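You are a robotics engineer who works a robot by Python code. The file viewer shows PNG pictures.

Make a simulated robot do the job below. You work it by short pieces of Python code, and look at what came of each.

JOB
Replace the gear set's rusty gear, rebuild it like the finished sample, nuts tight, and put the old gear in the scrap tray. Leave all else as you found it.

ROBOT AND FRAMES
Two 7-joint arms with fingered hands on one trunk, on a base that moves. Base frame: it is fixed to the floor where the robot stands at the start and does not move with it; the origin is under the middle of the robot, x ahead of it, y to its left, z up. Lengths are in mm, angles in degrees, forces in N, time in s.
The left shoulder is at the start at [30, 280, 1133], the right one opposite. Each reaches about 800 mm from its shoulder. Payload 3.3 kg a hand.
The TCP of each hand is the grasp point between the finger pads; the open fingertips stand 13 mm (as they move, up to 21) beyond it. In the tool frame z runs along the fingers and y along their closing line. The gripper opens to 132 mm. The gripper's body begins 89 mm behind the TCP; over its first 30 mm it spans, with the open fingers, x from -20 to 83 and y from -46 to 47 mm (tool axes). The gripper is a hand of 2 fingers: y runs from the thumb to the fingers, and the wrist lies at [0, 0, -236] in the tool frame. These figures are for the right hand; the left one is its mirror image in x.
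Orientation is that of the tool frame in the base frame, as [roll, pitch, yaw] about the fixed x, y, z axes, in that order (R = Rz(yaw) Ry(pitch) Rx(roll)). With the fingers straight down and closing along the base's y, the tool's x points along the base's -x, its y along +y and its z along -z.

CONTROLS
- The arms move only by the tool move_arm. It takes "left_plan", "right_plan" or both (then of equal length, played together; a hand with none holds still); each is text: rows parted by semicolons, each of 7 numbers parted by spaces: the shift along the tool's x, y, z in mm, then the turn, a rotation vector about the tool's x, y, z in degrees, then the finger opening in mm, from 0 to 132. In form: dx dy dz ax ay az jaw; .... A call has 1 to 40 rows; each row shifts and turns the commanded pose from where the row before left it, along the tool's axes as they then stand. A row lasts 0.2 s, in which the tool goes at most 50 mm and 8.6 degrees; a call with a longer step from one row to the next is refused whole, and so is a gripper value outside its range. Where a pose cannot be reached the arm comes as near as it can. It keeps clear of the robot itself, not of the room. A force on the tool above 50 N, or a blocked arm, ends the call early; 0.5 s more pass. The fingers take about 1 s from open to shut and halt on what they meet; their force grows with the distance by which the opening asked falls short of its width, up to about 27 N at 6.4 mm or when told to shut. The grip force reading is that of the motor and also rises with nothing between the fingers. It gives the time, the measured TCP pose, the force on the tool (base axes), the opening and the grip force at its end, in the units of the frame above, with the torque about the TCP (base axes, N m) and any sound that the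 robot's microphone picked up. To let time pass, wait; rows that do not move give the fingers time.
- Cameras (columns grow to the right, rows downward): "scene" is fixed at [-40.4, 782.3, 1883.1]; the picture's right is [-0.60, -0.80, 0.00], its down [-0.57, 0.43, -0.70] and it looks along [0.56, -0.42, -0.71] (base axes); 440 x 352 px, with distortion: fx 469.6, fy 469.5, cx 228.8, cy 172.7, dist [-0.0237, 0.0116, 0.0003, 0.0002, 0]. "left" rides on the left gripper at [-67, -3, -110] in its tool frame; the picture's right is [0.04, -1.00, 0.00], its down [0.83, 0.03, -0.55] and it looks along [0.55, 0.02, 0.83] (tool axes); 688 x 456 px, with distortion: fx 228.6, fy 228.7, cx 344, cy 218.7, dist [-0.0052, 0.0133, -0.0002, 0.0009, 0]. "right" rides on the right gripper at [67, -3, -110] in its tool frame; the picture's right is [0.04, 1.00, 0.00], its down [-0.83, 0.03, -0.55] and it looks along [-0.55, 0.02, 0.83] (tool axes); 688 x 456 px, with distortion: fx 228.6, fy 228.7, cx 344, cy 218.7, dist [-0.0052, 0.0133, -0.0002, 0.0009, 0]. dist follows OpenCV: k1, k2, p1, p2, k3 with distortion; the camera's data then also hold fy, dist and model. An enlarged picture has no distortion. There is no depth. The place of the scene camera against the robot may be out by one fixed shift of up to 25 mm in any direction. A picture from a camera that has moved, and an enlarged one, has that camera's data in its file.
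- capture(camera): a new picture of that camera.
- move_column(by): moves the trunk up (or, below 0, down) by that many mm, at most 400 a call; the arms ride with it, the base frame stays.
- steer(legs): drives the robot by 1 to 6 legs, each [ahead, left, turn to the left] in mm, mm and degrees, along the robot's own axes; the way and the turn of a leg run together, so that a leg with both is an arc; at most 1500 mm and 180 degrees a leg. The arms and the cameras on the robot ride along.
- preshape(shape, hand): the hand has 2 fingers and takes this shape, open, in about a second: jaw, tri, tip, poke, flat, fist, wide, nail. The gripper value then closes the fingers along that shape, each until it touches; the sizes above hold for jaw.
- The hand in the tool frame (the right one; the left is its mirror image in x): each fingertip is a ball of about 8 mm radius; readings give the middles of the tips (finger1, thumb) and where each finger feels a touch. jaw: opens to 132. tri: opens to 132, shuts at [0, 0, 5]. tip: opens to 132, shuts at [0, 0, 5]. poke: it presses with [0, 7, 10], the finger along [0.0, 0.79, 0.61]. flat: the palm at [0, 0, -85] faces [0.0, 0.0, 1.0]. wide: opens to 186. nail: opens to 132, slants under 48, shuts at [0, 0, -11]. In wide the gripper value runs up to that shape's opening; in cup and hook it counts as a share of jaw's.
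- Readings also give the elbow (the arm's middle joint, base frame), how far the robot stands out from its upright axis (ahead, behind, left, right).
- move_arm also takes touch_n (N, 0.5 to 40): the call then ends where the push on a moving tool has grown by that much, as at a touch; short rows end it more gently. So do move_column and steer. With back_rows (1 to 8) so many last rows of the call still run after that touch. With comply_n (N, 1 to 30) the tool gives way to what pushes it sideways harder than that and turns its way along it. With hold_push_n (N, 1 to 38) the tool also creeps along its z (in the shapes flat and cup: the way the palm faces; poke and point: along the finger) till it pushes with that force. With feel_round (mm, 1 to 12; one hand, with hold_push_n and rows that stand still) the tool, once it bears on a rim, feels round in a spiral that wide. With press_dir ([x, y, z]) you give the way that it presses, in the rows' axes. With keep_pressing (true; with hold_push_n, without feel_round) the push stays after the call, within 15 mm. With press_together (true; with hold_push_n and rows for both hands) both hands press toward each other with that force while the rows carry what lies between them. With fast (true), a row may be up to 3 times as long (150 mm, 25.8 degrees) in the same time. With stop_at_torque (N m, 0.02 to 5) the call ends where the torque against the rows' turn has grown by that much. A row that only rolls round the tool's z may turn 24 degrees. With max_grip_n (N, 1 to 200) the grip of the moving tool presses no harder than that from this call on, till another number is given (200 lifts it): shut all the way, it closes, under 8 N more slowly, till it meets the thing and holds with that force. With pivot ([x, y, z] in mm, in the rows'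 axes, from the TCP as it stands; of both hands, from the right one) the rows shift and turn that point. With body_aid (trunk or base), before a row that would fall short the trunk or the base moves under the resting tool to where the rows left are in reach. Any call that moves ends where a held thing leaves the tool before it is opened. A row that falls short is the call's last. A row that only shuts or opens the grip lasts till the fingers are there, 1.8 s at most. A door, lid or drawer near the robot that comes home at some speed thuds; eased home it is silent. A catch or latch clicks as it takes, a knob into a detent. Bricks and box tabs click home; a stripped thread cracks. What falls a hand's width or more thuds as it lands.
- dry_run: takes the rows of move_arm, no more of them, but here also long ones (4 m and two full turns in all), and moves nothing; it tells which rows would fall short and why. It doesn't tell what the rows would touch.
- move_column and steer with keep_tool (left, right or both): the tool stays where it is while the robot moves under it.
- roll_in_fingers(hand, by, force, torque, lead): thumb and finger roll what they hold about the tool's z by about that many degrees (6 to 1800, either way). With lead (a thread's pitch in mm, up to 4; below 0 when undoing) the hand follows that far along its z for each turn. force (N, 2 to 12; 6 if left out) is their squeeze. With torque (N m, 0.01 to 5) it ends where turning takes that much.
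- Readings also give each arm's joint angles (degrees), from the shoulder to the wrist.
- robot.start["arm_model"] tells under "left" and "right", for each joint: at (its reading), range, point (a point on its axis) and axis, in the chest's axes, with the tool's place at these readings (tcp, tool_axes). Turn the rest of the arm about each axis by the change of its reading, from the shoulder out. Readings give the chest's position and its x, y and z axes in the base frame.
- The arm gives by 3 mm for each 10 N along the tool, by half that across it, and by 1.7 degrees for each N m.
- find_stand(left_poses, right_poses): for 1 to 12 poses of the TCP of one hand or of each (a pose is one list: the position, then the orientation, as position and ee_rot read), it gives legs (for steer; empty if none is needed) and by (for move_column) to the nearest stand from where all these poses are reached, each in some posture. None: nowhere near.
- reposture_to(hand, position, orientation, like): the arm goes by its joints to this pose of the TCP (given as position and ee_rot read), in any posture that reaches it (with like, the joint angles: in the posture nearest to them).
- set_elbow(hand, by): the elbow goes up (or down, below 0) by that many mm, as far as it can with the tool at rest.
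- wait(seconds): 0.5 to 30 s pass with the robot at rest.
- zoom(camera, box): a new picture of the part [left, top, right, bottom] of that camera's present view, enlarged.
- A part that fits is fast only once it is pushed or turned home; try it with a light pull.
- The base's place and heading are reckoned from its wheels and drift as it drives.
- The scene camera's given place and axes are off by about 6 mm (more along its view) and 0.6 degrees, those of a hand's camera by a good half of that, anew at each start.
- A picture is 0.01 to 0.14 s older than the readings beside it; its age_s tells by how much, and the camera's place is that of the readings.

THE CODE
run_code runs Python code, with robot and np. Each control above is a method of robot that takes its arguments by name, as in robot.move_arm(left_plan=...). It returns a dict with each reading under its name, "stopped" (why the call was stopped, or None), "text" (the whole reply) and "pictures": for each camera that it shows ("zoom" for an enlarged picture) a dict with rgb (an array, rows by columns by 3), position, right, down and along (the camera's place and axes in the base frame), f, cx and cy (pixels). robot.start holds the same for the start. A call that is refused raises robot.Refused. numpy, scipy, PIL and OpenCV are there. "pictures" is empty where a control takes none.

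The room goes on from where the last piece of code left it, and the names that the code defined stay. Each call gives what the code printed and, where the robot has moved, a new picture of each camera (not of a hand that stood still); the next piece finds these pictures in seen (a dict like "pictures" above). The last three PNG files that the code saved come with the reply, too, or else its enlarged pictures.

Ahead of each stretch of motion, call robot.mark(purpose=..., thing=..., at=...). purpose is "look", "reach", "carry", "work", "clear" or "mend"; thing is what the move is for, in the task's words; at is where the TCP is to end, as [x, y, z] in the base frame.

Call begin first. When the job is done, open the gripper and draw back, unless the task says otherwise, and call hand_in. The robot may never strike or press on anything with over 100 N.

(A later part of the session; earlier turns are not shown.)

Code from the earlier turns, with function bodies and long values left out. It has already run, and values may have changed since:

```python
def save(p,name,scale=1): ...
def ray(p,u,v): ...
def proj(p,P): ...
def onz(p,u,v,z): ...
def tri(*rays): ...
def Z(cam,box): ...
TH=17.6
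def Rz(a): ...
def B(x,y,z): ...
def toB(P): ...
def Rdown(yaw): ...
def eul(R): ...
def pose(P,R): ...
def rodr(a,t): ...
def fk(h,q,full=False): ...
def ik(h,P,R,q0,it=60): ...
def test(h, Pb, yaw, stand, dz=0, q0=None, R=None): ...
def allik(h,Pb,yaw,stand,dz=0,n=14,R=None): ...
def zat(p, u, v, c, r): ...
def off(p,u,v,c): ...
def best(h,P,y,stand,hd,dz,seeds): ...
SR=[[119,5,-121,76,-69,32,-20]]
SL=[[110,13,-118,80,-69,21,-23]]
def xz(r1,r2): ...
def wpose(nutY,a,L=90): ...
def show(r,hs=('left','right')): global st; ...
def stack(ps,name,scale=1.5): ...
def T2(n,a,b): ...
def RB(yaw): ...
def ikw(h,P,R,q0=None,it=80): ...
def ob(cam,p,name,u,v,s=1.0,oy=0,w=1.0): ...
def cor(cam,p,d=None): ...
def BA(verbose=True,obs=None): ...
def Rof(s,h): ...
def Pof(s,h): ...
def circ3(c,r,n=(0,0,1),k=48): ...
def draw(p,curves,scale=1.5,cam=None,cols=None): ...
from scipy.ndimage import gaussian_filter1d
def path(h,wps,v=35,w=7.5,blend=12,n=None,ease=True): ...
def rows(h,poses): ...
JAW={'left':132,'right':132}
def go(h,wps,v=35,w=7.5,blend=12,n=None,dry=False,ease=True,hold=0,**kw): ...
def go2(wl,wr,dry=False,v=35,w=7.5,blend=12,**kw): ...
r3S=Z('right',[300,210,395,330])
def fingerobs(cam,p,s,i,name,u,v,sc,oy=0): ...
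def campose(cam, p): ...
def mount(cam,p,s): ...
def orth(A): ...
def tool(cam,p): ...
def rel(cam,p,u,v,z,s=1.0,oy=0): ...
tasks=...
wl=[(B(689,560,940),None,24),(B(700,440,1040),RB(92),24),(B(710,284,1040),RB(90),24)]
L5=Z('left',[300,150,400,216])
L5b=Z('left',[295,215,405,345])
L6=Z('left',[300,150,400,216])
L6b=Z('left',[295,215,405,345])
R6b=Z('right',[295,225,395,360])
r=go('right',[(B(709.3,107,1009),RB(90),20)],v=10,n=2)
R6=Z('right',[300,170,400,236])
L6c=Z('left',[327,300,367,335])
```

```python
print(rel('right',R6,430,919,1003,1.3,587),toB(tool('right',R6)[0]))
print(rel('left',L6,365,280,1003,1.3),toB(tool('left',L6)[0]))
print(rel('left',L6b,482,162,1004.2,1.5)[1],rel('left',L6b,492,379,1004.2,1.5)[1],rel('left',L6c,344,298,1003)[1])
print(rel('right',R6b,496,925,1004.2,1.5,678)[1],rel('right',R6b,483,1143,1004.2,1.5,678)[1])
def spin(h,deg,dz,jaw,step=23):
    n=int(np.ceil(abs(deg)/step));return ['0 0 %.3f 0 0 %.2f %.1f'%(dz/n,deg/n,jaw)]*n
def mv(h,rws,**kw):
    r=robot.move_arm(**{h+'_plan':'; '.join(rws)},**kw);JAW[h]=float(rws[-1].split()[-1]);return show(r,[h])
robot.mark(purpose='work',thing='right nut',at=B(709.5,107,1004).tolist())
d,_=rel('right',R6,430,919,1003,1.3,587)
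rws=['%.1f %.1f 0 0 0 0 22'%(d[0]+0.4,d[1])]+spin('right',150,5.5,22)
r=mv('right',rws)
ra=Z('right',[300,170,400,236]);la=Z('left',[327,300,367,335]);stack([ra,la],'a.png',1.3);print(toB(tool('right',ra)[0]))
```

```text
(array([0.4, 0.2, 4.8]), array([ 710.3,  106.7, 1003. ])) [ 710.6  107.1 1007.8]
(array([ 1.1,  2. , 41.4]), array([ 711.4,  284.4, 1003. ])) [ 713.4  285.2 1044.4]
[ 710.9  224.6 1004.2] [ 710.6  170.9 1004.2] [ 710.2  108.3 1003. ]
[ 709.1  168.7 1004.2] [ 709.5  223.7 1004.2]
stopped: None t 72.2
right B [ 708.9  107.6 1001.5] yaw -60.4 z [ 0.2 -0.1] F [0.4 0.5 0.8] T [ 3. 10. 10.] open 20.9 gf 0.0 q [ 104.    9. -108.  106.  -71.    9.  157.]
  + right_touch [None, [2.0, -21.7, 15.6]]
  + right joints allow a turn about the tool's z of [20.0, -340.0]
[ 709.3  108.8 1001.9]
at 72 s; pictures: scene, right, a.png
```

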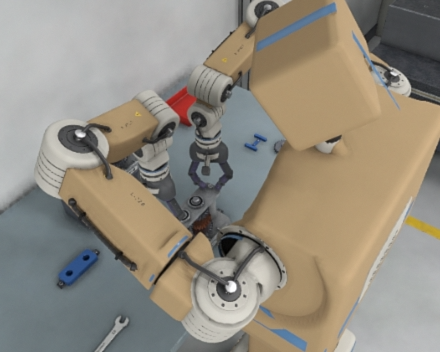

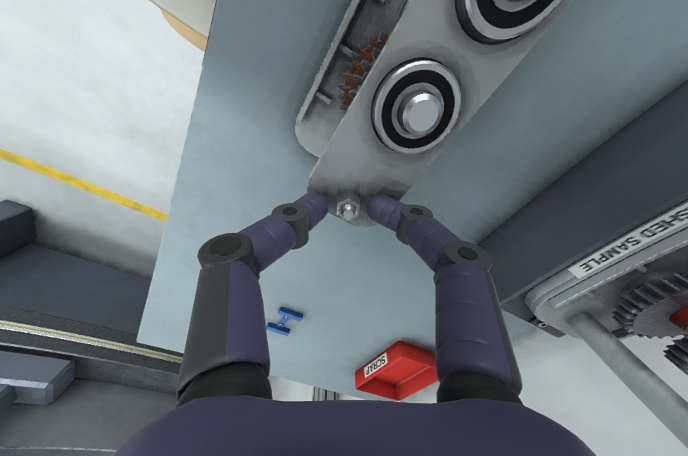

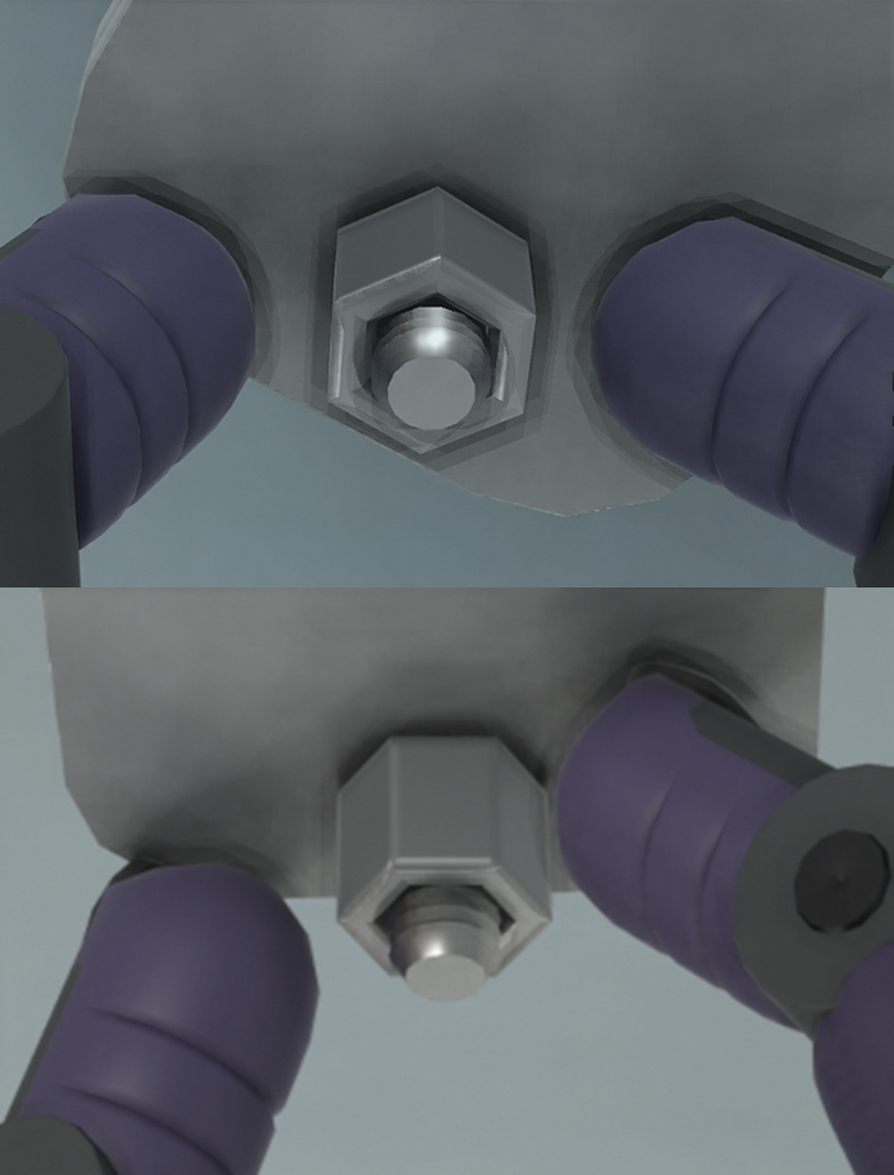

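```python
d,X=rel('right',ra,431,393,1003,1.3);print(d,X)
r=mv('right',['%.1f %.1f -0.5 0 0 0 18'%(d[0]+0.4,d[1]),'0 0 0 0 0 0 0'],max_grip_n=7);print(r['right_fingertips'])
ra=Z('right',[300,170,400,236])
r=mv('right',spin('right',-300,-1.0,0));print(r['right_fingertips'])
rb=Z('right',[300,170,400,236]);la=Z('left',[327,300,367,335]);stack([ra,rb,la],'a.png',1.1);print(toB(tool('right',rb)[0]))
```

```text
[-0.6  0.2 -1.1] [ 709.8  108.3 1003. ]
stopped: None t 73.1
right B [ 710.1  107.2 1003.8] yaw -60.1 z [ 0.2 -0.1] F [-0.2 -0.   0.7] T [ 6. 19.  0.] open 15.0 gf 6.7 q [ 104.    9. -108.  106.  -71.    9.  157.]
  + right_touch [[-0.4, 6.8, 5.0], [0.8, -7.2, 4.8]]
  + right joints allow a turn about the tool's z of [20.0, -340.0]
[[0.3, 12.7, 4.1], [-0.4, -14.6, 3.8]]
stopped: None t 76.4
right B [ 709.7  105.5 1005.2] yaw -119.6 z [ 0.1 -0.3] F [-0.7 -0.4  1.3] T [ -6. -19. -20.] open 13.2 gf 7.2 q [ 120.    1. -129.  109.  -46.   16. -136.]
  + right_touch [[0.0, 7.2, 4.9], [0.7, -5.6, 4.4]]
  + right joints allow a turn about the tool's z of [320.0, -40.0]
[[-0.3, 12.1, 5.1], [0.4, -12.9, 4.9]]
[ 710.6  107.  1004.6]
at 76 s; pictures: scene, right, a.png
```

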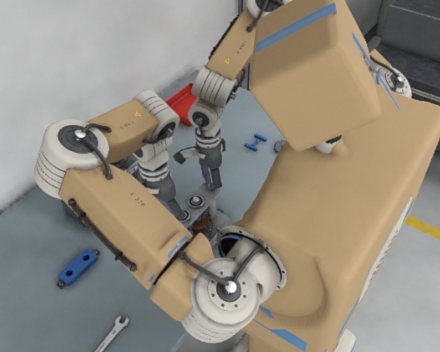

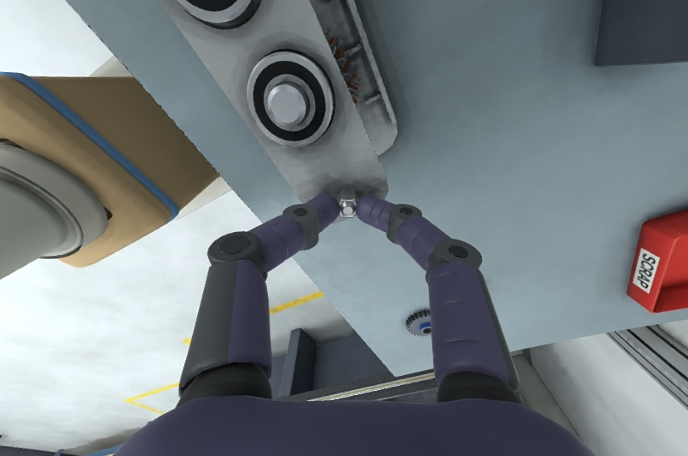

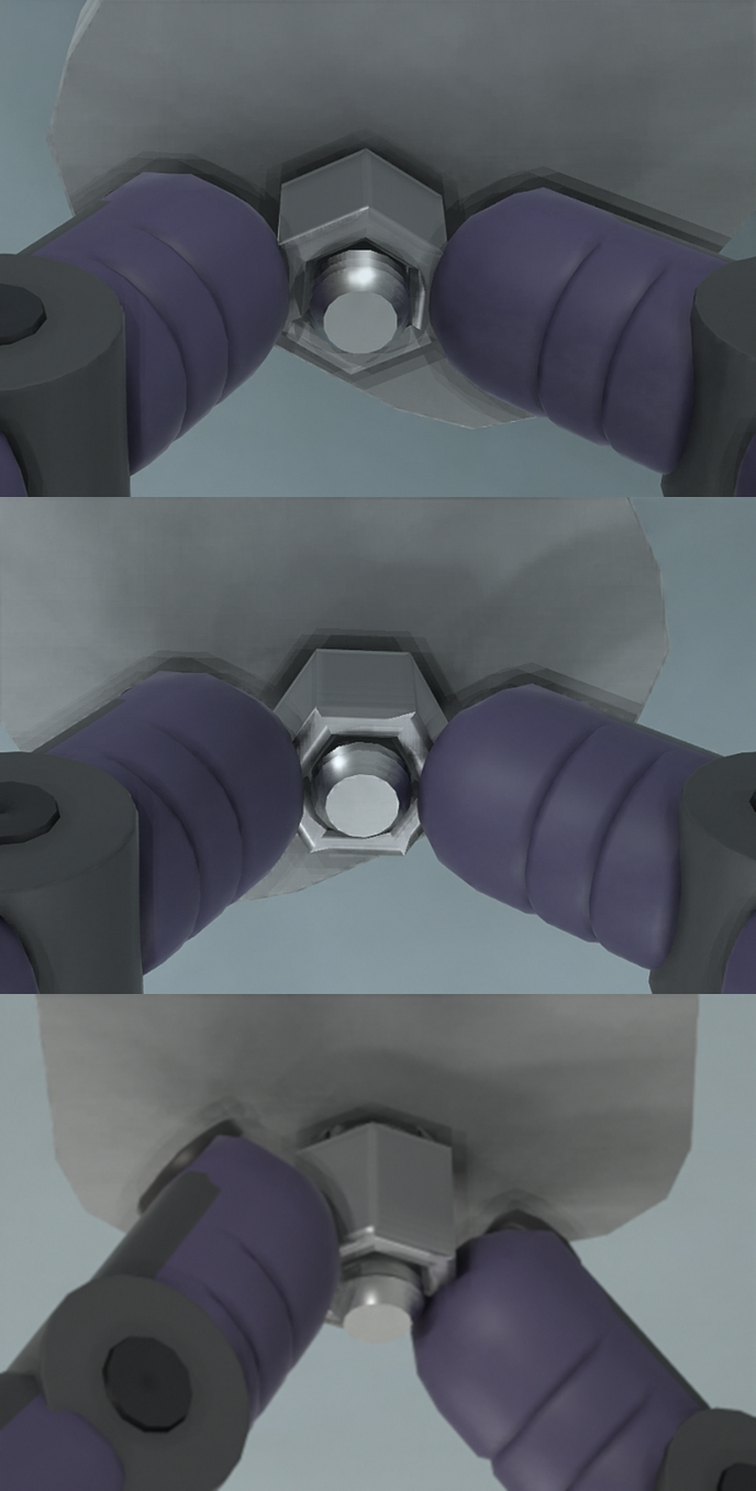

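```python
def onY(cam,p,u,v,Y,s=1.0,oy=0):
    o,d=ray(cor(cam,p),(u+.5)/s-.5,(v-oy+.5)/s-.5);o=toB(o);d=toB(d);return o+d*(Y-o[1])/d[1]
print('now top',onY('left',la,372,1228,108.3+7.5,1.1,994),'bot',onY('left',la,375,1123,108.3+7.5,1.1,994),'stud',onY('left',la,377,1323,108.3,1.1,994))
print('before top',onY('left',L6c,343,210,108.3+6.5),'bot',onY('left',L6c,343,114,108.3+6.5),'stud',onY('left',L6c,344,298,108.3))
rc=Z('right',[325,185,370,222]);save(rc,'a.png',1.3)
```

```text
now top [710.  115.8 999.5] bot [710.4 115.8 990. ] stud [ 710.2  108.3 1003. ]
before top [710.4 114.8 998.7] bot [710.5 114.8 989. ] stud [ 710.2  108.3 1003. ]
at 76 s; pictures: a.png
```

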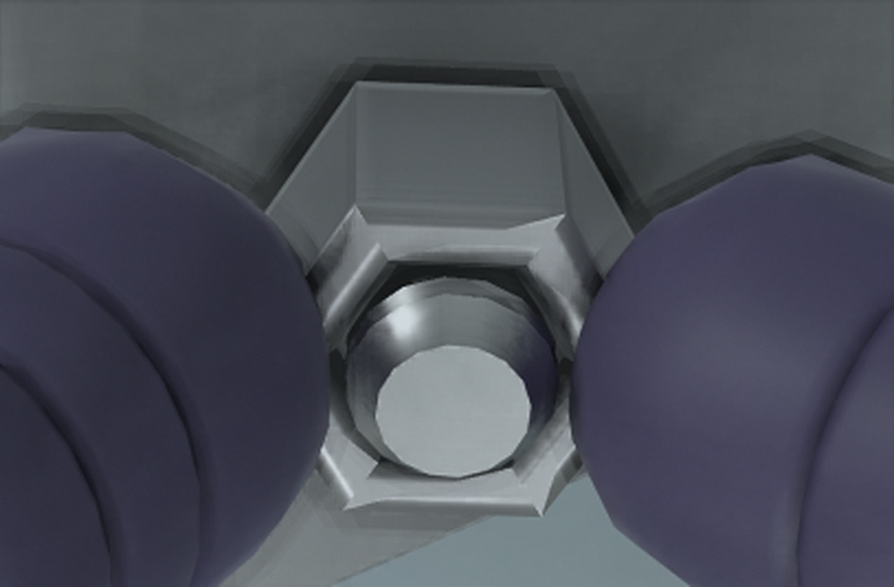

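```python
def ctool(h):
    p=robot.capture(camera=h)['pictures'][h];return tool(h,p)
def yawof(R):
    Rb=Rz(-TH)@R;return np.degrees(np.arctan2(-Rb[1,0],-Rb[0,0]))
def spin_to(h,dyaw,dP,jaw,step=23.5,R=None):
    """turn by dyaw (anticlockwise from above) and shift by dP (base frame)"""
    R=Rof(st,h) if R is None else R
    n=int(np.ceil(abs(dyaw)/step));out=[]
    for i in range(n):
        d=R.T@np.array(dP)/n
        out.append('%.2f %.2f %.2f 0 0 %.2f %.1f'%(*d,-dyaw/n,jaw));R=R@Rz(-dyaw/n)
    return out
def quiet(h,rws,**kw):
    global st
    r=robot.move_arm(**{h+'_plan':'; '.join(rws)},**kw);JAW[h]=float(rws[-1].split()[-1]);st=r
    if r['stopped']: print('STOP',r['stopped'])
    return r
def brief(h,tag=''):
    P,R=ctool(h)
    print(tag,'t',st['clock'],toB(P),'yaw %.0f'%yawof(R),'q7',st[h+'_joint angles'][6],'F',toB(st[h+'_force']),'Tz',st[h+'_wrist_torque'][2],'open',st[h+'_opening'],'gf',st[h+'_gripper_force'],st.get(h+'_touch'),[ (k,st[k]) for k in st if 'sound' in k])
    return P,R
STUD={'right':np.array([710.1,107.8]),'left':np.array([711.0,284.4])}
def undo_stroke(h,back,fwd,z,grip=7):
    P,R=ctool(h)
    r=quiet(h,['0 0 0 0 0 0 21']+spin_to(h,-back,B(*STUD[h],z)-P,21))
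    P,R=brief(h,' wound')
    if r['stopped']: return False
    d=R.T@(B(*STUD[h],z)-P)*0.8
    r=quiet(h,['%.1f %.1f %.1f 0 0 0 18'%tuple(d),'0 0 0 0 0 0 0']+spin_to(h,fwd,[0,0,1.25*fwd/360],0),max_grip_n=grip)
    brief(h,' turned')
    return not r['stopped']
ims=[]
top=999.5
for k in range(4):
    ok=undo_stroke('right',305 if k==0 else 315,315,max(1002.8,top+1.5));top+=1.05
    ims.append(Z('left',[327,300,367,335]))
    if not ok: break
save(np.vstack([np.hstack([p['rgb'] for p in ims[i:i+2]]) for i in (0,2)]) if len(ims)==4 else ims[-1]['rgb'],'a.png')
```

```text
wound t 80.3 [ 710.2  107.  1003.1] yaw -65 q7 160.9 F [-0.3 -0.2 -0.2] Tz 0.0 open 20.2 gf 0.0 None []
 turned t 84.2 [ 708.9  108.4 1004.3] yaw -110 q7 -146.1 F [ 0.8 -3.2 -0.9] Tz 0.0 open 10.1 gf 6.8 [[-0.5, 9.2, 4.8], [0.2, -5.2, 4.1]] []
 wound t 88.3 [ 710.4  108.2 1001.2] yaw -65 q7 161.6 F [-0.4  0.5  0.8] Tz 0.03 open 20.9 gf 0.1 [[0.0, 16.8, 13.6], None] []
 turned t 92.2 [ 709.9  107.9 1004.7] yaw -110 q7 -146.0 F [ 0.9 -2.3  2.9] Tz -0.01 open 13.3 gf 7.1 [[0.0, 5.8, 4.1], [0.7, -7.3, 4.1]] []
 wound t 96.3 [ 709.   108.4 1003.6] yaw -65 q7 161.4 F [-0.6 -0.5  0.5] Tz 0.01 open 19.9 gf 0.1 None []
 turned t 100.2 [ 709.9  106.2 1006.2] yaw -110 q7 -146.5 F [-0.4 -2.9 -1.1] Tz 0.02 open 8.5 gf 7.4 [[1.1, 6.1, 4.5], [-0.6, -7.7, 4.3]] []
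 wound t 104.2 [ 711.2  109.9 1002.5] yaw -65 q7 161.0 F [-0.5  0.1 -0.2] Tz -0.01 open 20.6 gf 0.1 None []
 turned t 108.3 [ 709.7  108.1 1005.9] yaw -110 q7 -145.1 F [ 0.8 -0.1  0.3] Tz 0.01 open 10.6 gf 7.1 [[0.2, 5.9, 4.7], [-0.3, -7.0, 4.7]] []
at 108 s; pictures: scene, right, a.png
```

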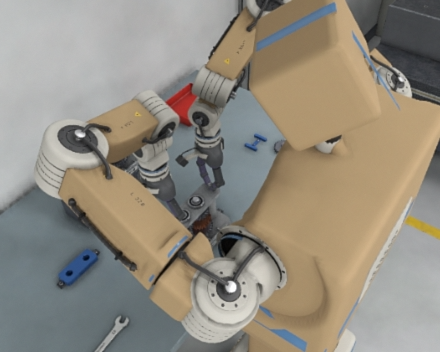

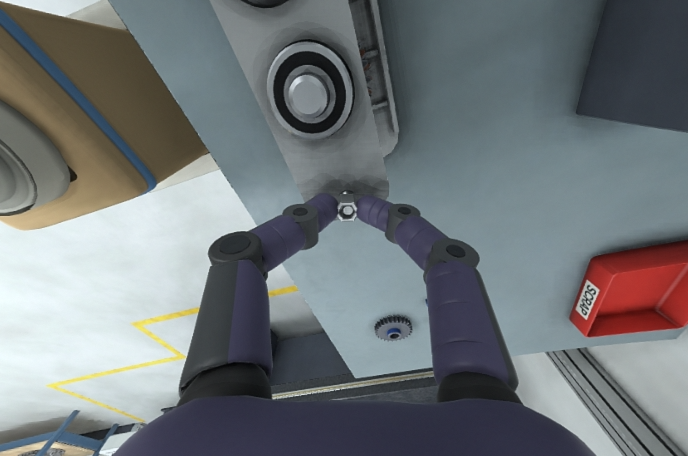

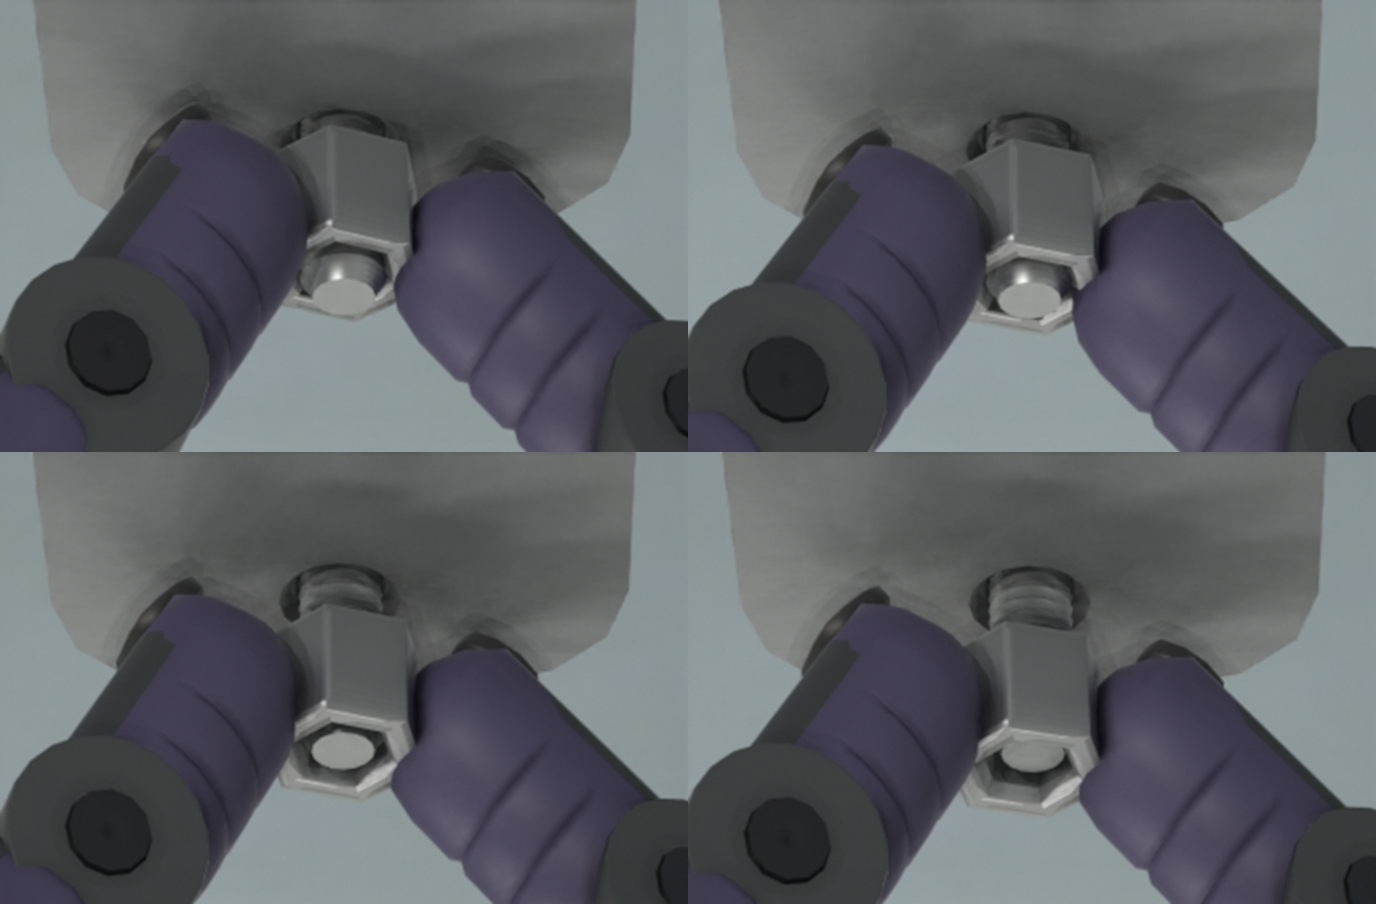

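```python
for p,(u,v) in zip(ims,((330,125),(327,141),(328,152),(324,170))): print(onY('left',p,u,v,108.3+7.4))
r=quiet('right',['0 0 -1.5 0 0 0 0']*3,touch_n=2.5);brief('right')
la=Z('left',[327,300,367,335]);save(la,'a.png')
```

```text
[708.2 115.7 992.7]
[708.1 115.7 994. ]
[708.  115.7 995.2]
[707.6 115.7 995.7]
 t 109.2 [ 709.2  107.  1010. ] yaw -110 q7 -145.0 F [ 2.7 -0.3  0.1] Tz 0.01 open 11.1 gf 6.6 [[0.6, 6.0, 5.1], [-0.1, -7.5, 4.0]] []
at 109 s; pictures: scene, right, a.png
```

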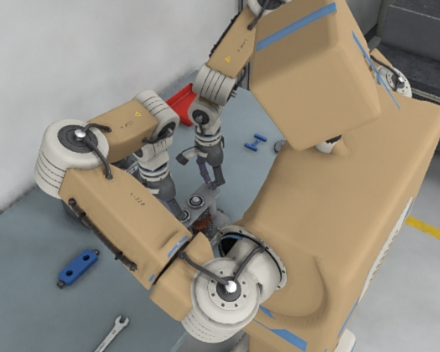

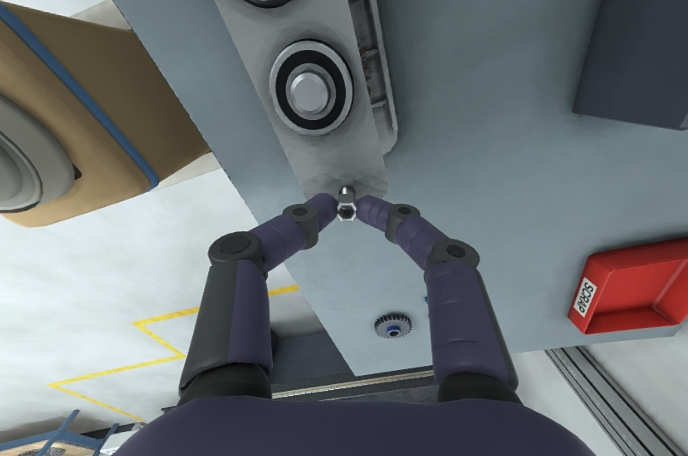

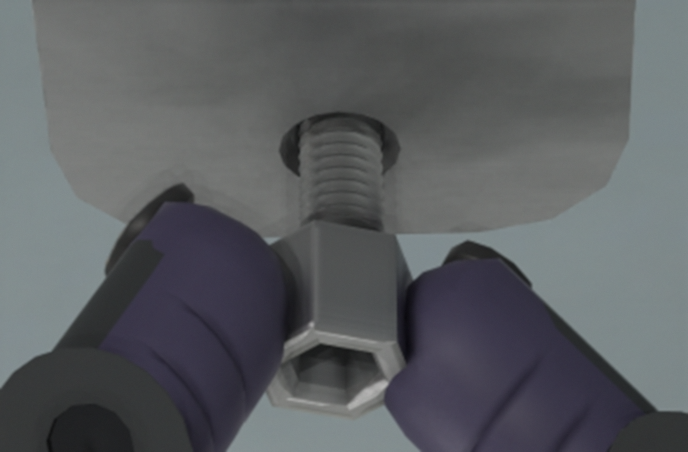

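```python
YAW={'right':250.0,'left':90.0}
def lpath(h,wps,v=38,w=20,blend=20,n=None,ease=True,start=None):
    """level-hand path; wps (X,Y,z,yaw,jaw) in bench coordinates, None keeps; based on the camera-derived pose"""
    P,R=ctool(h) if start is None else start
    y=yawof(R);y+=360*round((YAW[h]-y)/360)
    W=[np.r_[toB(P),y,JAW[h]]]
    for p in wps: W.append(np.array([W[-1][i] if p[i] is None else p[i] for i in range(5)],float))
    W=np.array(W)
    vs=v if np.ndim(v) else [v]*len(wps)
    seg=[max(np.linalg.norm(W[i+1,:3]-W[i,:3])/vs[i],abs(W[i+1,3]-W[i,3])/w,abs(W[i+1,4]-W[i,4])/22,1e-3) for i in range(len(wps))]
    T=np.r_[0,np.cumsum(seg)];tt=np.linspace(0,T[-1],800)
    D=np.array([np.interp(tt,T,W[:,k]) for k in range(5)]).T
    if blend and len(wps)>1:
        sg=blend/max(vs)/T[-1]*800/2;pad=min(int(4*sg)+2,790)
        E=np.r_[2*D[0]-D[pad:0:-1],D,2*D[-1]-D[-2:-pad-2:-1]]
        D[:,:4]=gaussian_filter1d(E,sg,axis=0)[pad:-pad,:4]
    N=n or max(1,int(np.ceil(T[-1]+(1.5 if ease and T[-1]>2 else 0))))
    sp=np.ones(N)
    if ease and N>=4: sp[0]=sp[-1]=0.4;sp[1]=sp[-2]=0.85
    u=np.cumsum(sp)/sp.sum()*T[-1]
    Q=np.array([np.interp(u,tt,D[:,k]) for k in range(5)]).T
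    out=[];prev=W[0]
    for q in Q:
        d=R.T@B(*(q[:3]-prev[:3]));a=-(q[3]-prev[3])
        out.append('%.2f %.2f %.2f 0 0 %.2f %.1f'%(*d,a,np.clip(q[4],0,132)));R=R@Rz(a);prev=q
    return out,W[-1]
def L(h,wps,pre=[],post=[],dry=False,v=38,w=20,blend=20,n=None,ease=True,tag='',**kw):
    rws,e=lpath(h,wps,v,w,blend,n,ease);rws=pre+rws+post
    if dry: print(len(rws),robot.dry_run(**{h+'_plan':'; '.join(rws)})['text']);return
    r=quiet(h,rws,**kw)
    P,R=brief(h,tag);y=yawof(R);YAW[h]=y+360*round((e[3]-y)/360)
    return r
for n,P in dict(nut=(660,10,873),sp=(660,-50,873),rust=(670,-135,873),g1=(800,-10,873),g2=(800,-95,873)).items(): print(n,best('right',P,90,(369,214),0,175,SR))
robot.mark(purpose='carry',thing='right nut',at=B(660,10,874).tolist())
r=L('right',[(None,None,1030,None,0),(690,60,1030,200,0),(660,10,960,120,0),(660,10,884,90,0)],v=[15,38,38,38],blend=25)
r=L('right',[(660,10,868,90,0)],v=4,ease=False,touch_n=2.5)
ra=Z('right',[300,170,400,236]);save(ra,'a.png')
```

```text
nut (np.float64(16.77309549611813), array([  84.8,   26.2, -114.1,  114.3,  -67.2,  -17.5,   -4. ]))
sp (np.float64(16.387775565388765), array([  83.2,   39.4, -112.1,  116.8,  -67.6,  -18.9,  -14.9]))
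rust (np.float64(16.601466975543715), array([  79.9,   55.6, -106.5,  112.6,  -67.4,  -16.7,  -35.3]))
g1 (np.float64(17.290018767289965), array([  84.7,   20.4, -109.4,   74.1,  -66.7,   -1.2,  -35.2]))
g2 (np.float64(17.420559557290147), array([  84. ,   32.7, -107.7,   75.4,  -66.6,   -1.6,  -46.5]))
Traceback (most recent call last):
  File "code46", line 36, in <module>
    r=L('right',[(None,None,1030,None,0),(690,60,1030,200,0),(660,10,960,120,0),(660,10,884,90,0)],v=[15,38,38,38],blend=25)
  File "code46", line 31, in L
    r=quiet(h,rws,**kw)
  File "code44", line 16, in quiet
    r=robot.move_arm(**{h+'_plan':'; '.join(rws)},**kw);JAW[h]=float(rws[-1].split()[-1]);st=r
Refused: row 3 steps farther than a row can; nothing moved
at 109 s; pictures: scene
```

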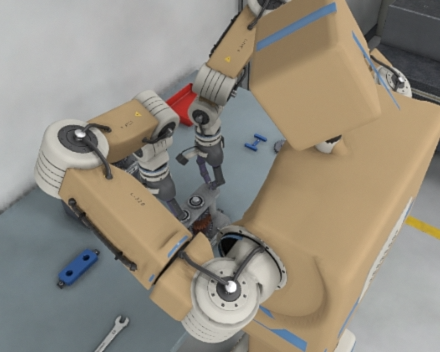

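```python
import functools
_L=L
def L(h,wps,w=8,**kw): return _L(h,wps,w=w,**kw)
r=L('right',[(None,None,1030,None,0),(690,50,1028,225,0),(660,10,960,195,0),(660,10,884,170,0)],v=[15,38,38,38],blend=25)
r=L('right',[(660,10,868,170,0)],v=4,ease=False,touch_n=2.5)
ra=Z('right',[300,170,400,236]);save(ra,'a.png')
```

```text
t 112.4 [662.4   8.5 882.5] yaw 170 q7 -80.6 F [-0.4 -0.6  0.6] Tz -0.04 open 11.2 gf 7.0 [[0.5, 6.1, 4.1], [-0.4, -6.9, 3.4]] []
STOP stopped in row 4 (right hand): the force on the tool changed by as much as was asked; the commanded pose now lies on the row's line, as far along as the tool got
 t 113.9 [659.2  10.3 872.6] yaw 170 q7 -80.9 F [-0.3 -1.4 -0.6] Tz -0.01 open 11.8 gf 7.2 [[-0.2, 5.5, 3.7], [-0.2, -5.9, 4.1]] []
at 114 s; pictures: scene, right, a.png
```

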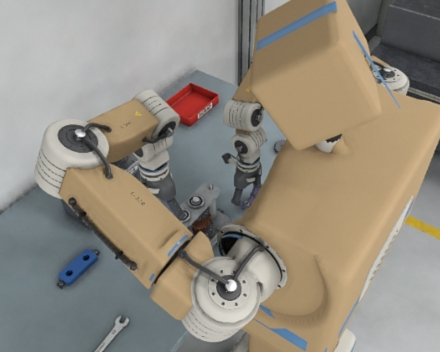

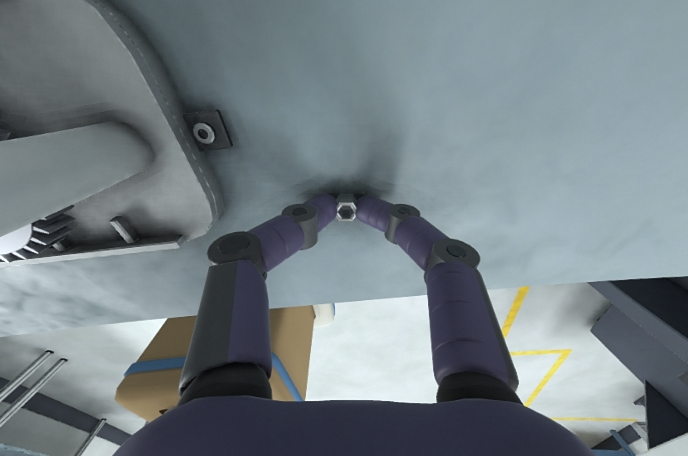

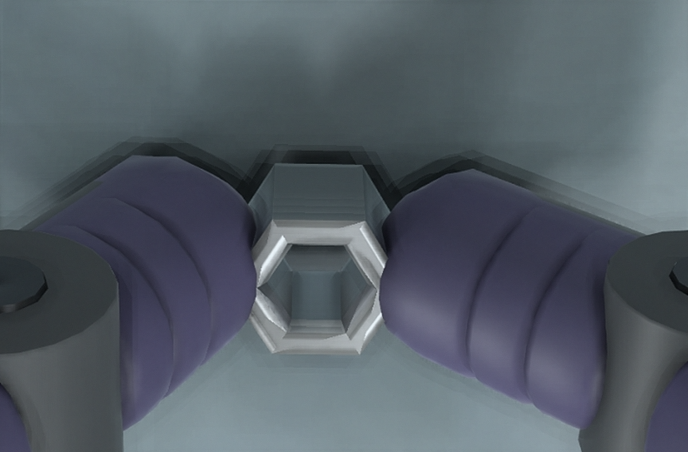

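```python
robot.mark(purpose='clear',thing='right nut',at=B(710,50,1050).tolist())
r=quiet('right',['0 0 -0.7 0 0 0 24'])
rn=Z('right',[300,170,400,236]);NUTR_PARK=toB(tool('right',rn)[0])
r=L('right',[(None,None,920,None,24),(690,30,1010,115,40),(710,55,1050,90,44)],v=[25,38,38],blend=25)
robot.mark(purpose='reach',thing='left nut',at=B(711,284.4,987).tolist())
print(st['left_joint angles'],st['left_fingertips'])
L7=Z('left',[300,150,400,216]);R7=Z('right',[322,300,366,336])
stack([rn,L7,R7],'a.png',1.1)
```

```text
t 118.0 [ 709.2   56.8 1050.1] yaw 90 q7 4.8 F [-0.2 -0.   0.4] Tz 0.01 open 43.1 gf 0.1 None []
[112.1, 1.7, -106.4, 100.0, -71.1, 18.4, 7.9] [[-0.6, 19.6, -10.9], [0.6, -21.5, -11.5]]
at 118 s; pictures: scene, right, a.png
```

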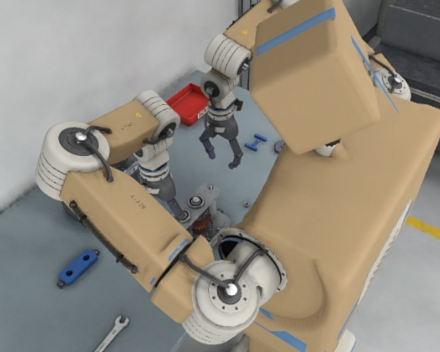

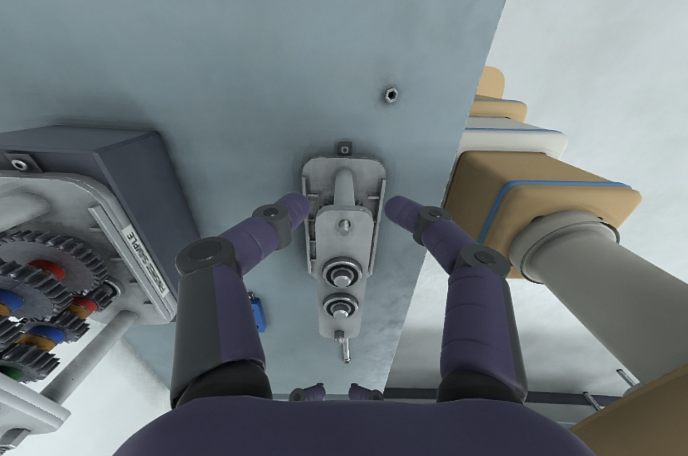

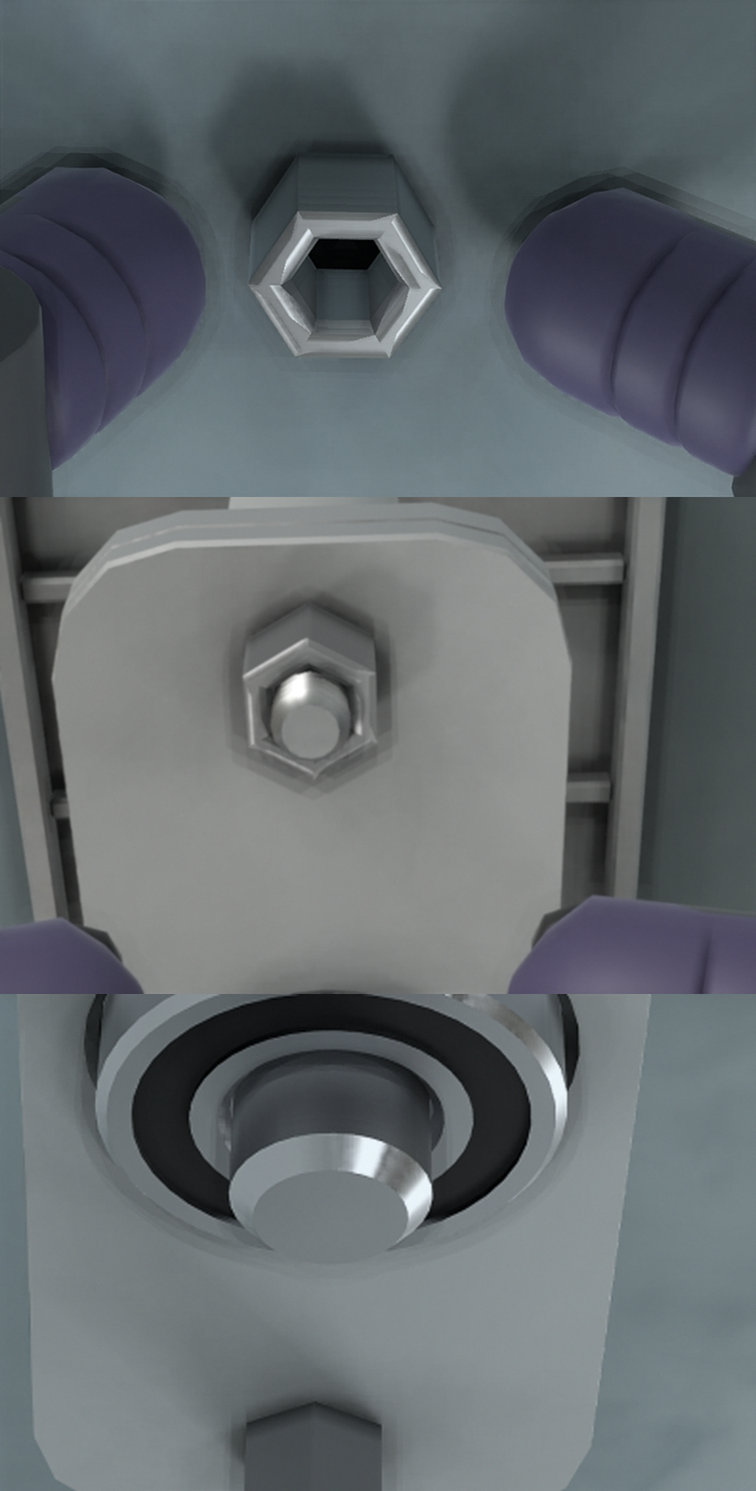

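```python
print(rel('right',rn,345,285,870,1.1));NUTR_PARK=rel('right',rn,345,285,870,1.1)[1]
print(rel('left',L7,312,731,1003,1.1,497))
r=robot.preshape(shape='tip',hand='left');st=r;JAW['left']=132
r=L('left',[(711,284.4,1030,10,30),(711,284.4,1008,-30,22)],blend=8)
print(st['left_fingertips'])
la=Z('left',[300,170,400,236]);ra=Z('right',[318,322,362,358]);stack([la,ra],'a.png',1.3)
```

```text
(array([ 0.2, -1.2,  4.4]), array([660.2,  11.7, 870. ]))
(array([ 1.4,  1.7, 42.7]), array([ 711.2,  282.4, 1003. ]))
 t 123.5 [ 709.8  286.6 1007.1] yaw -30 q7 -106.1 F [ 0.2  0.8 -0.3] Tz -0.02 open 22.0 gf 0.0 None []
[[-0.2, 18.9, 5.4], [-0.4, -20.1, 5.7]]
at 123 s; pictures: scene, left, a.png
```

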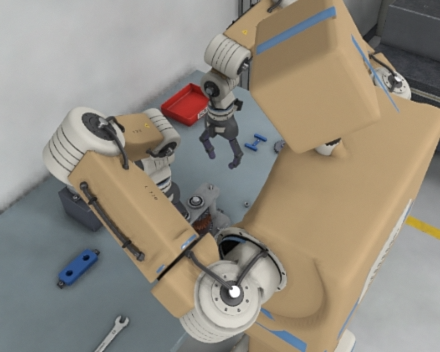

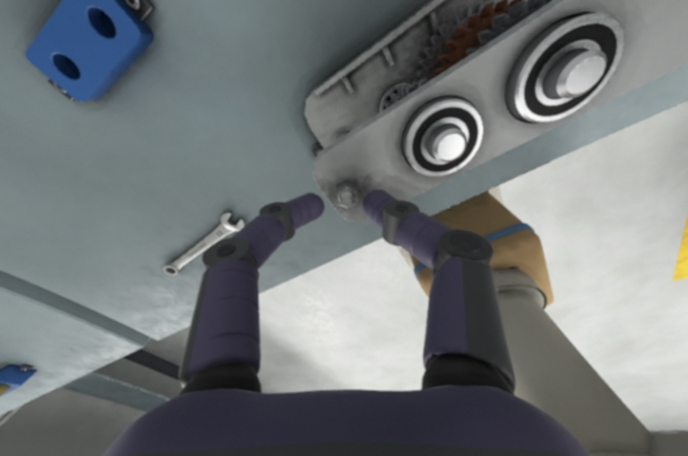

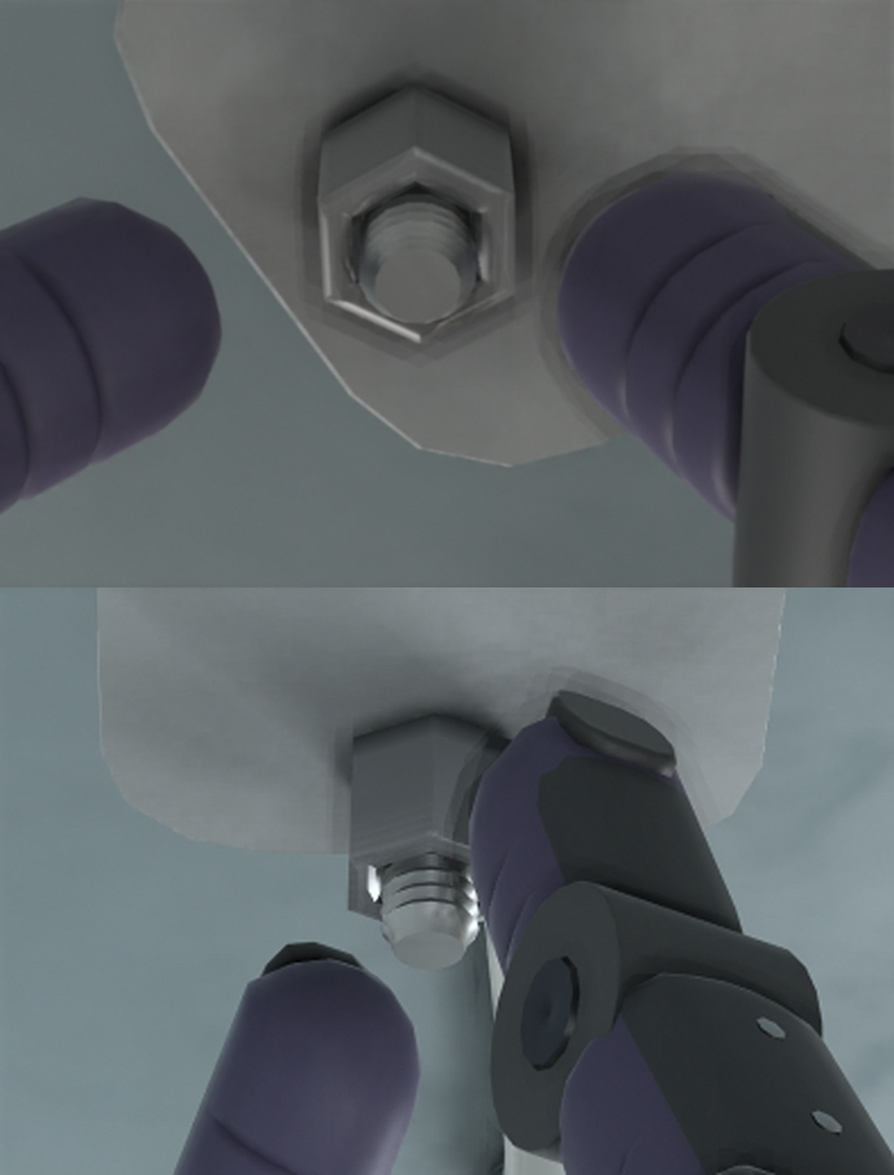

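```python
d,X=rel('left',la,417,284,1003,1.3);print(d,X)
robot.mark(purpose='work',thing='left nut',at=B(711,284,1002).tolist())
r=quiet('left',['%.1f %.1f 2 0 0 0 21'%(d[0],d[1]+0.5),'0 0 2 0 0 0 21','0 0 2 0 0 0 21'],touch_n=2);brief('left')
l1=Z('left',[300,170,400,236])
r=quiet('left',['0 0 -0.3 0 0 0 0'],max_grip_n=7);brief('left');print(st['left_fingertips'])
l2=Z('left',[300,170,400,236]);ra=Z('right',[318,322,362,358]);stack([l1,l2,ra],'a.png',1.1)
```

```text
[-3.  -2.   4.1] [ 711.4  283.5 1003. ]
STOP stopped in row 3 (left hand): the force on the tool changed by as much as was asked; the commanded pose now lies on the row's line, as far along as the tool got
 t 124.9 [ 712.9  283.9 1002.8] yaw -30 q7 -106.4 F [0.2 0.9 0.4] Tz 0.0 open 21.1 gf 0.0 [None, [-1.3, -20.9, 15.4]] []
 t 126.2 [ 712.4  283.1 1002.1] yaw -30 q7 -106.5 F [-0.6 -1.8 -0.4] Tz 0.0 open 11.8 gf 3.0 [[0.4, 7.9, 4.1], [1.1, -8.5, 5.6]] []
[[-0.3, 12.8, 4.1], [0.2, -14.0, 4.7]]
at 126 s; pictures: scene, left, a.png
```

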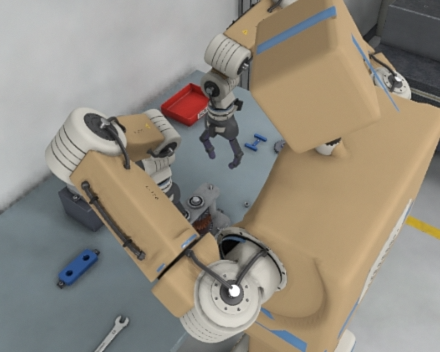

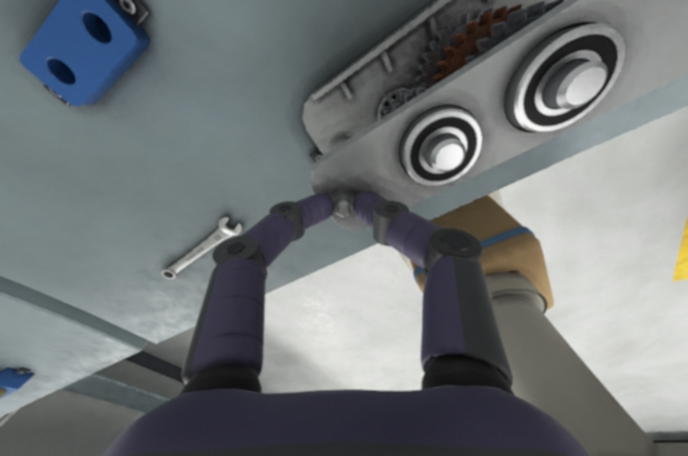

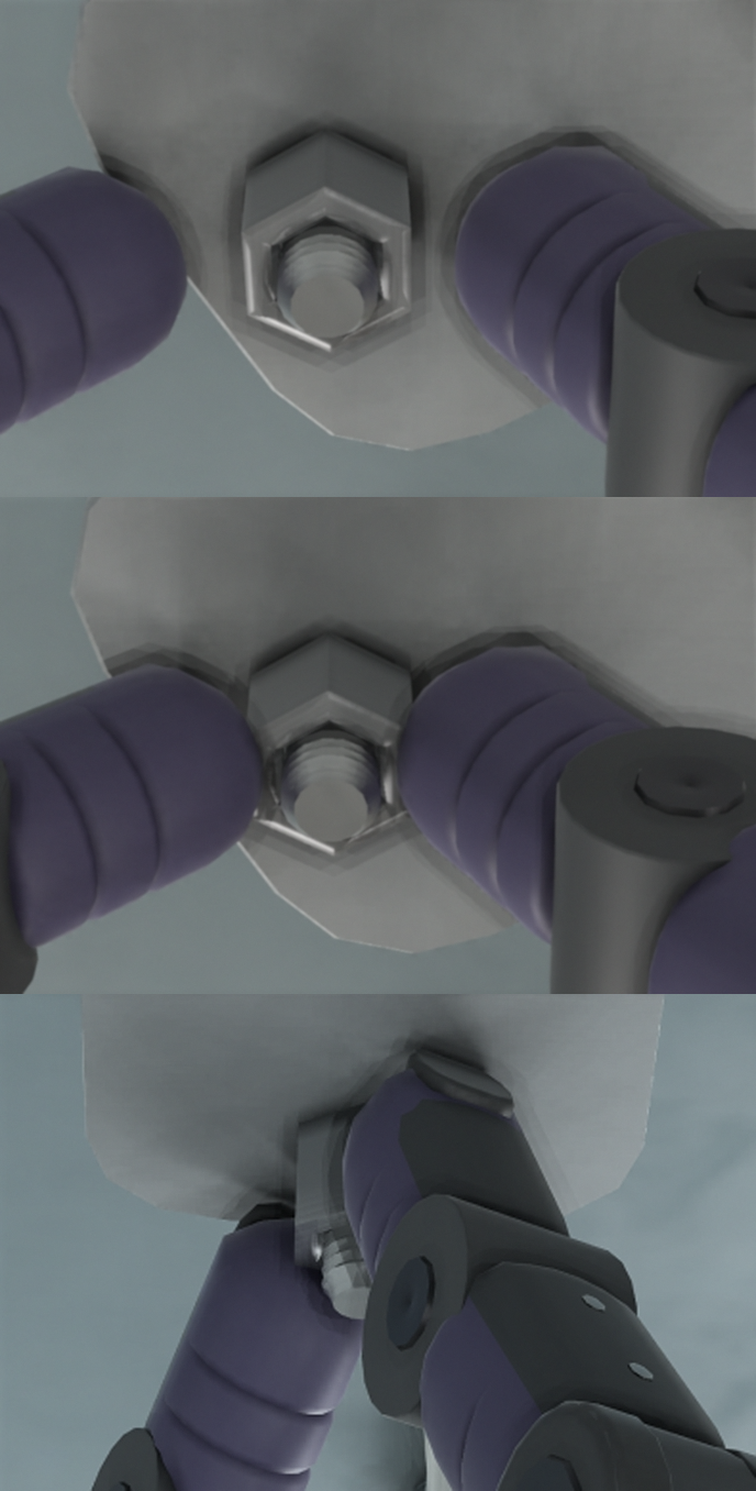

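```python
r=quiet('left',['0 0 0 0 0 -3 0']*8,stop_at_torque=0.08);brief('left');print(st['left_fingertips'],st['left_wrist_torque'])
l2=Z('left',[300,170,400,236]);save(l2,'a.png',1.3)
```

```text
t 128.2 [ 712.9  283.4 1001. ] yaw -6 q7 -84.4 F [-1.  -2.7  0.1] Tz -0.05 open 10.8 gf 7.3 [[-0.5, 6.9, 5.1], [0.3, -8.1, 6.0]] []
[[0.4, 11.5, 5.7], [0.1, -13.0, 4.2]] [-0.03, 0.0, -0.05]
at 128 s; pictures: scene, left, a.png
```

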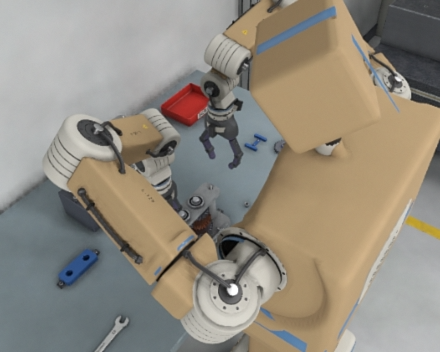

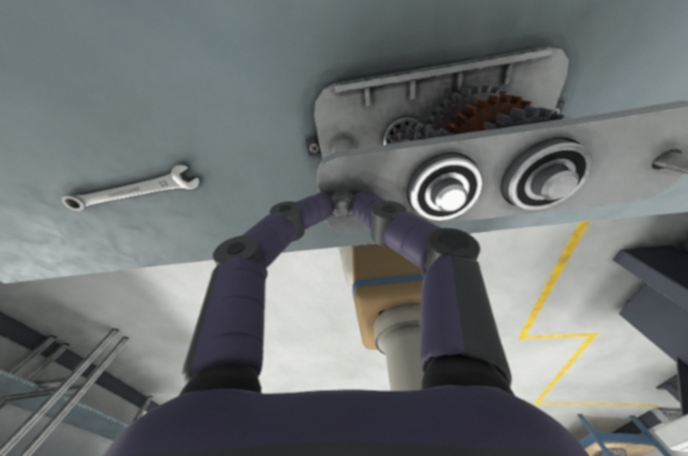

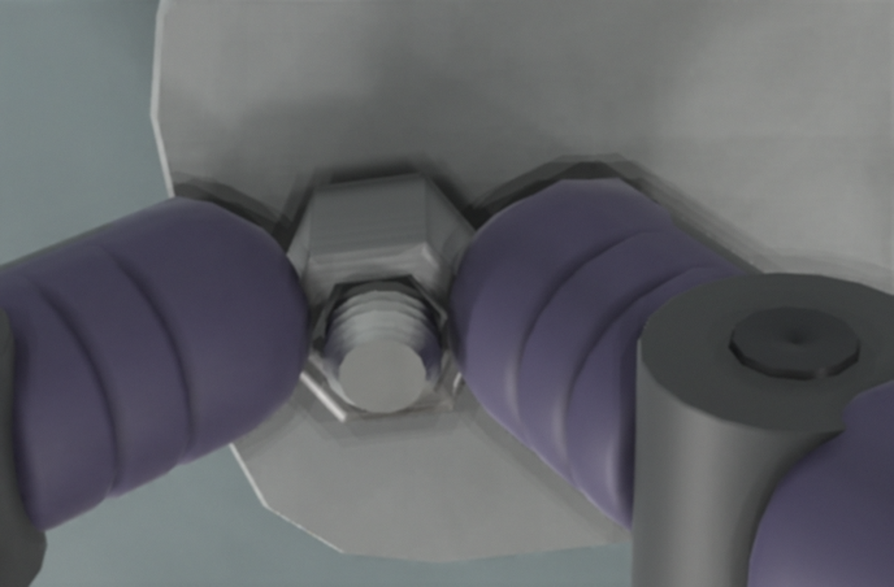

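```python
r=quiet('left',['0 0 0 0 0 0 0']*4,max_grip_n=14,hold_push_n=2);brief('left');print(st['left_fingertips'])
r=quiet('left',['0 0 0 0 0 -3 0']*4,hold_push_n=2);brief('left');print(st['left_fingertips'],st['left_wrist_torque'])
l2=Z('left',[300,170,400,236]);save(l2,'a.png',1.3)
```

```text
t 129.2 [ 712.9  283.3 1000.8] yaw -6 q7 -84.4 F [-0.7 -1.5 -0.3] Tz 0.02 open 10.4 gf 13.7 [[-1.0, 6.8, 4.2], [0.3, -6.9, 4.9]] []
[[0.1, 11.9, 4.4], [0.9, -12.3, 4.0]]
 t 130.5 [ 712.7  283.4 1001.9] yaw 6 q7 -73.1 F [ 0.2 -2.1  0.9] Tz 0.0 open 10.8 gf 13.8 [[0.3, 7.6, 3.3], [-0.1, -7.3, 4.8]] []
[[0.1, 11.9, 4.4], [0.9, -12.3, 4.0]] [-0.05, -0.03, 0.0]
at 131 s; pictures: scene, left, a.png
```

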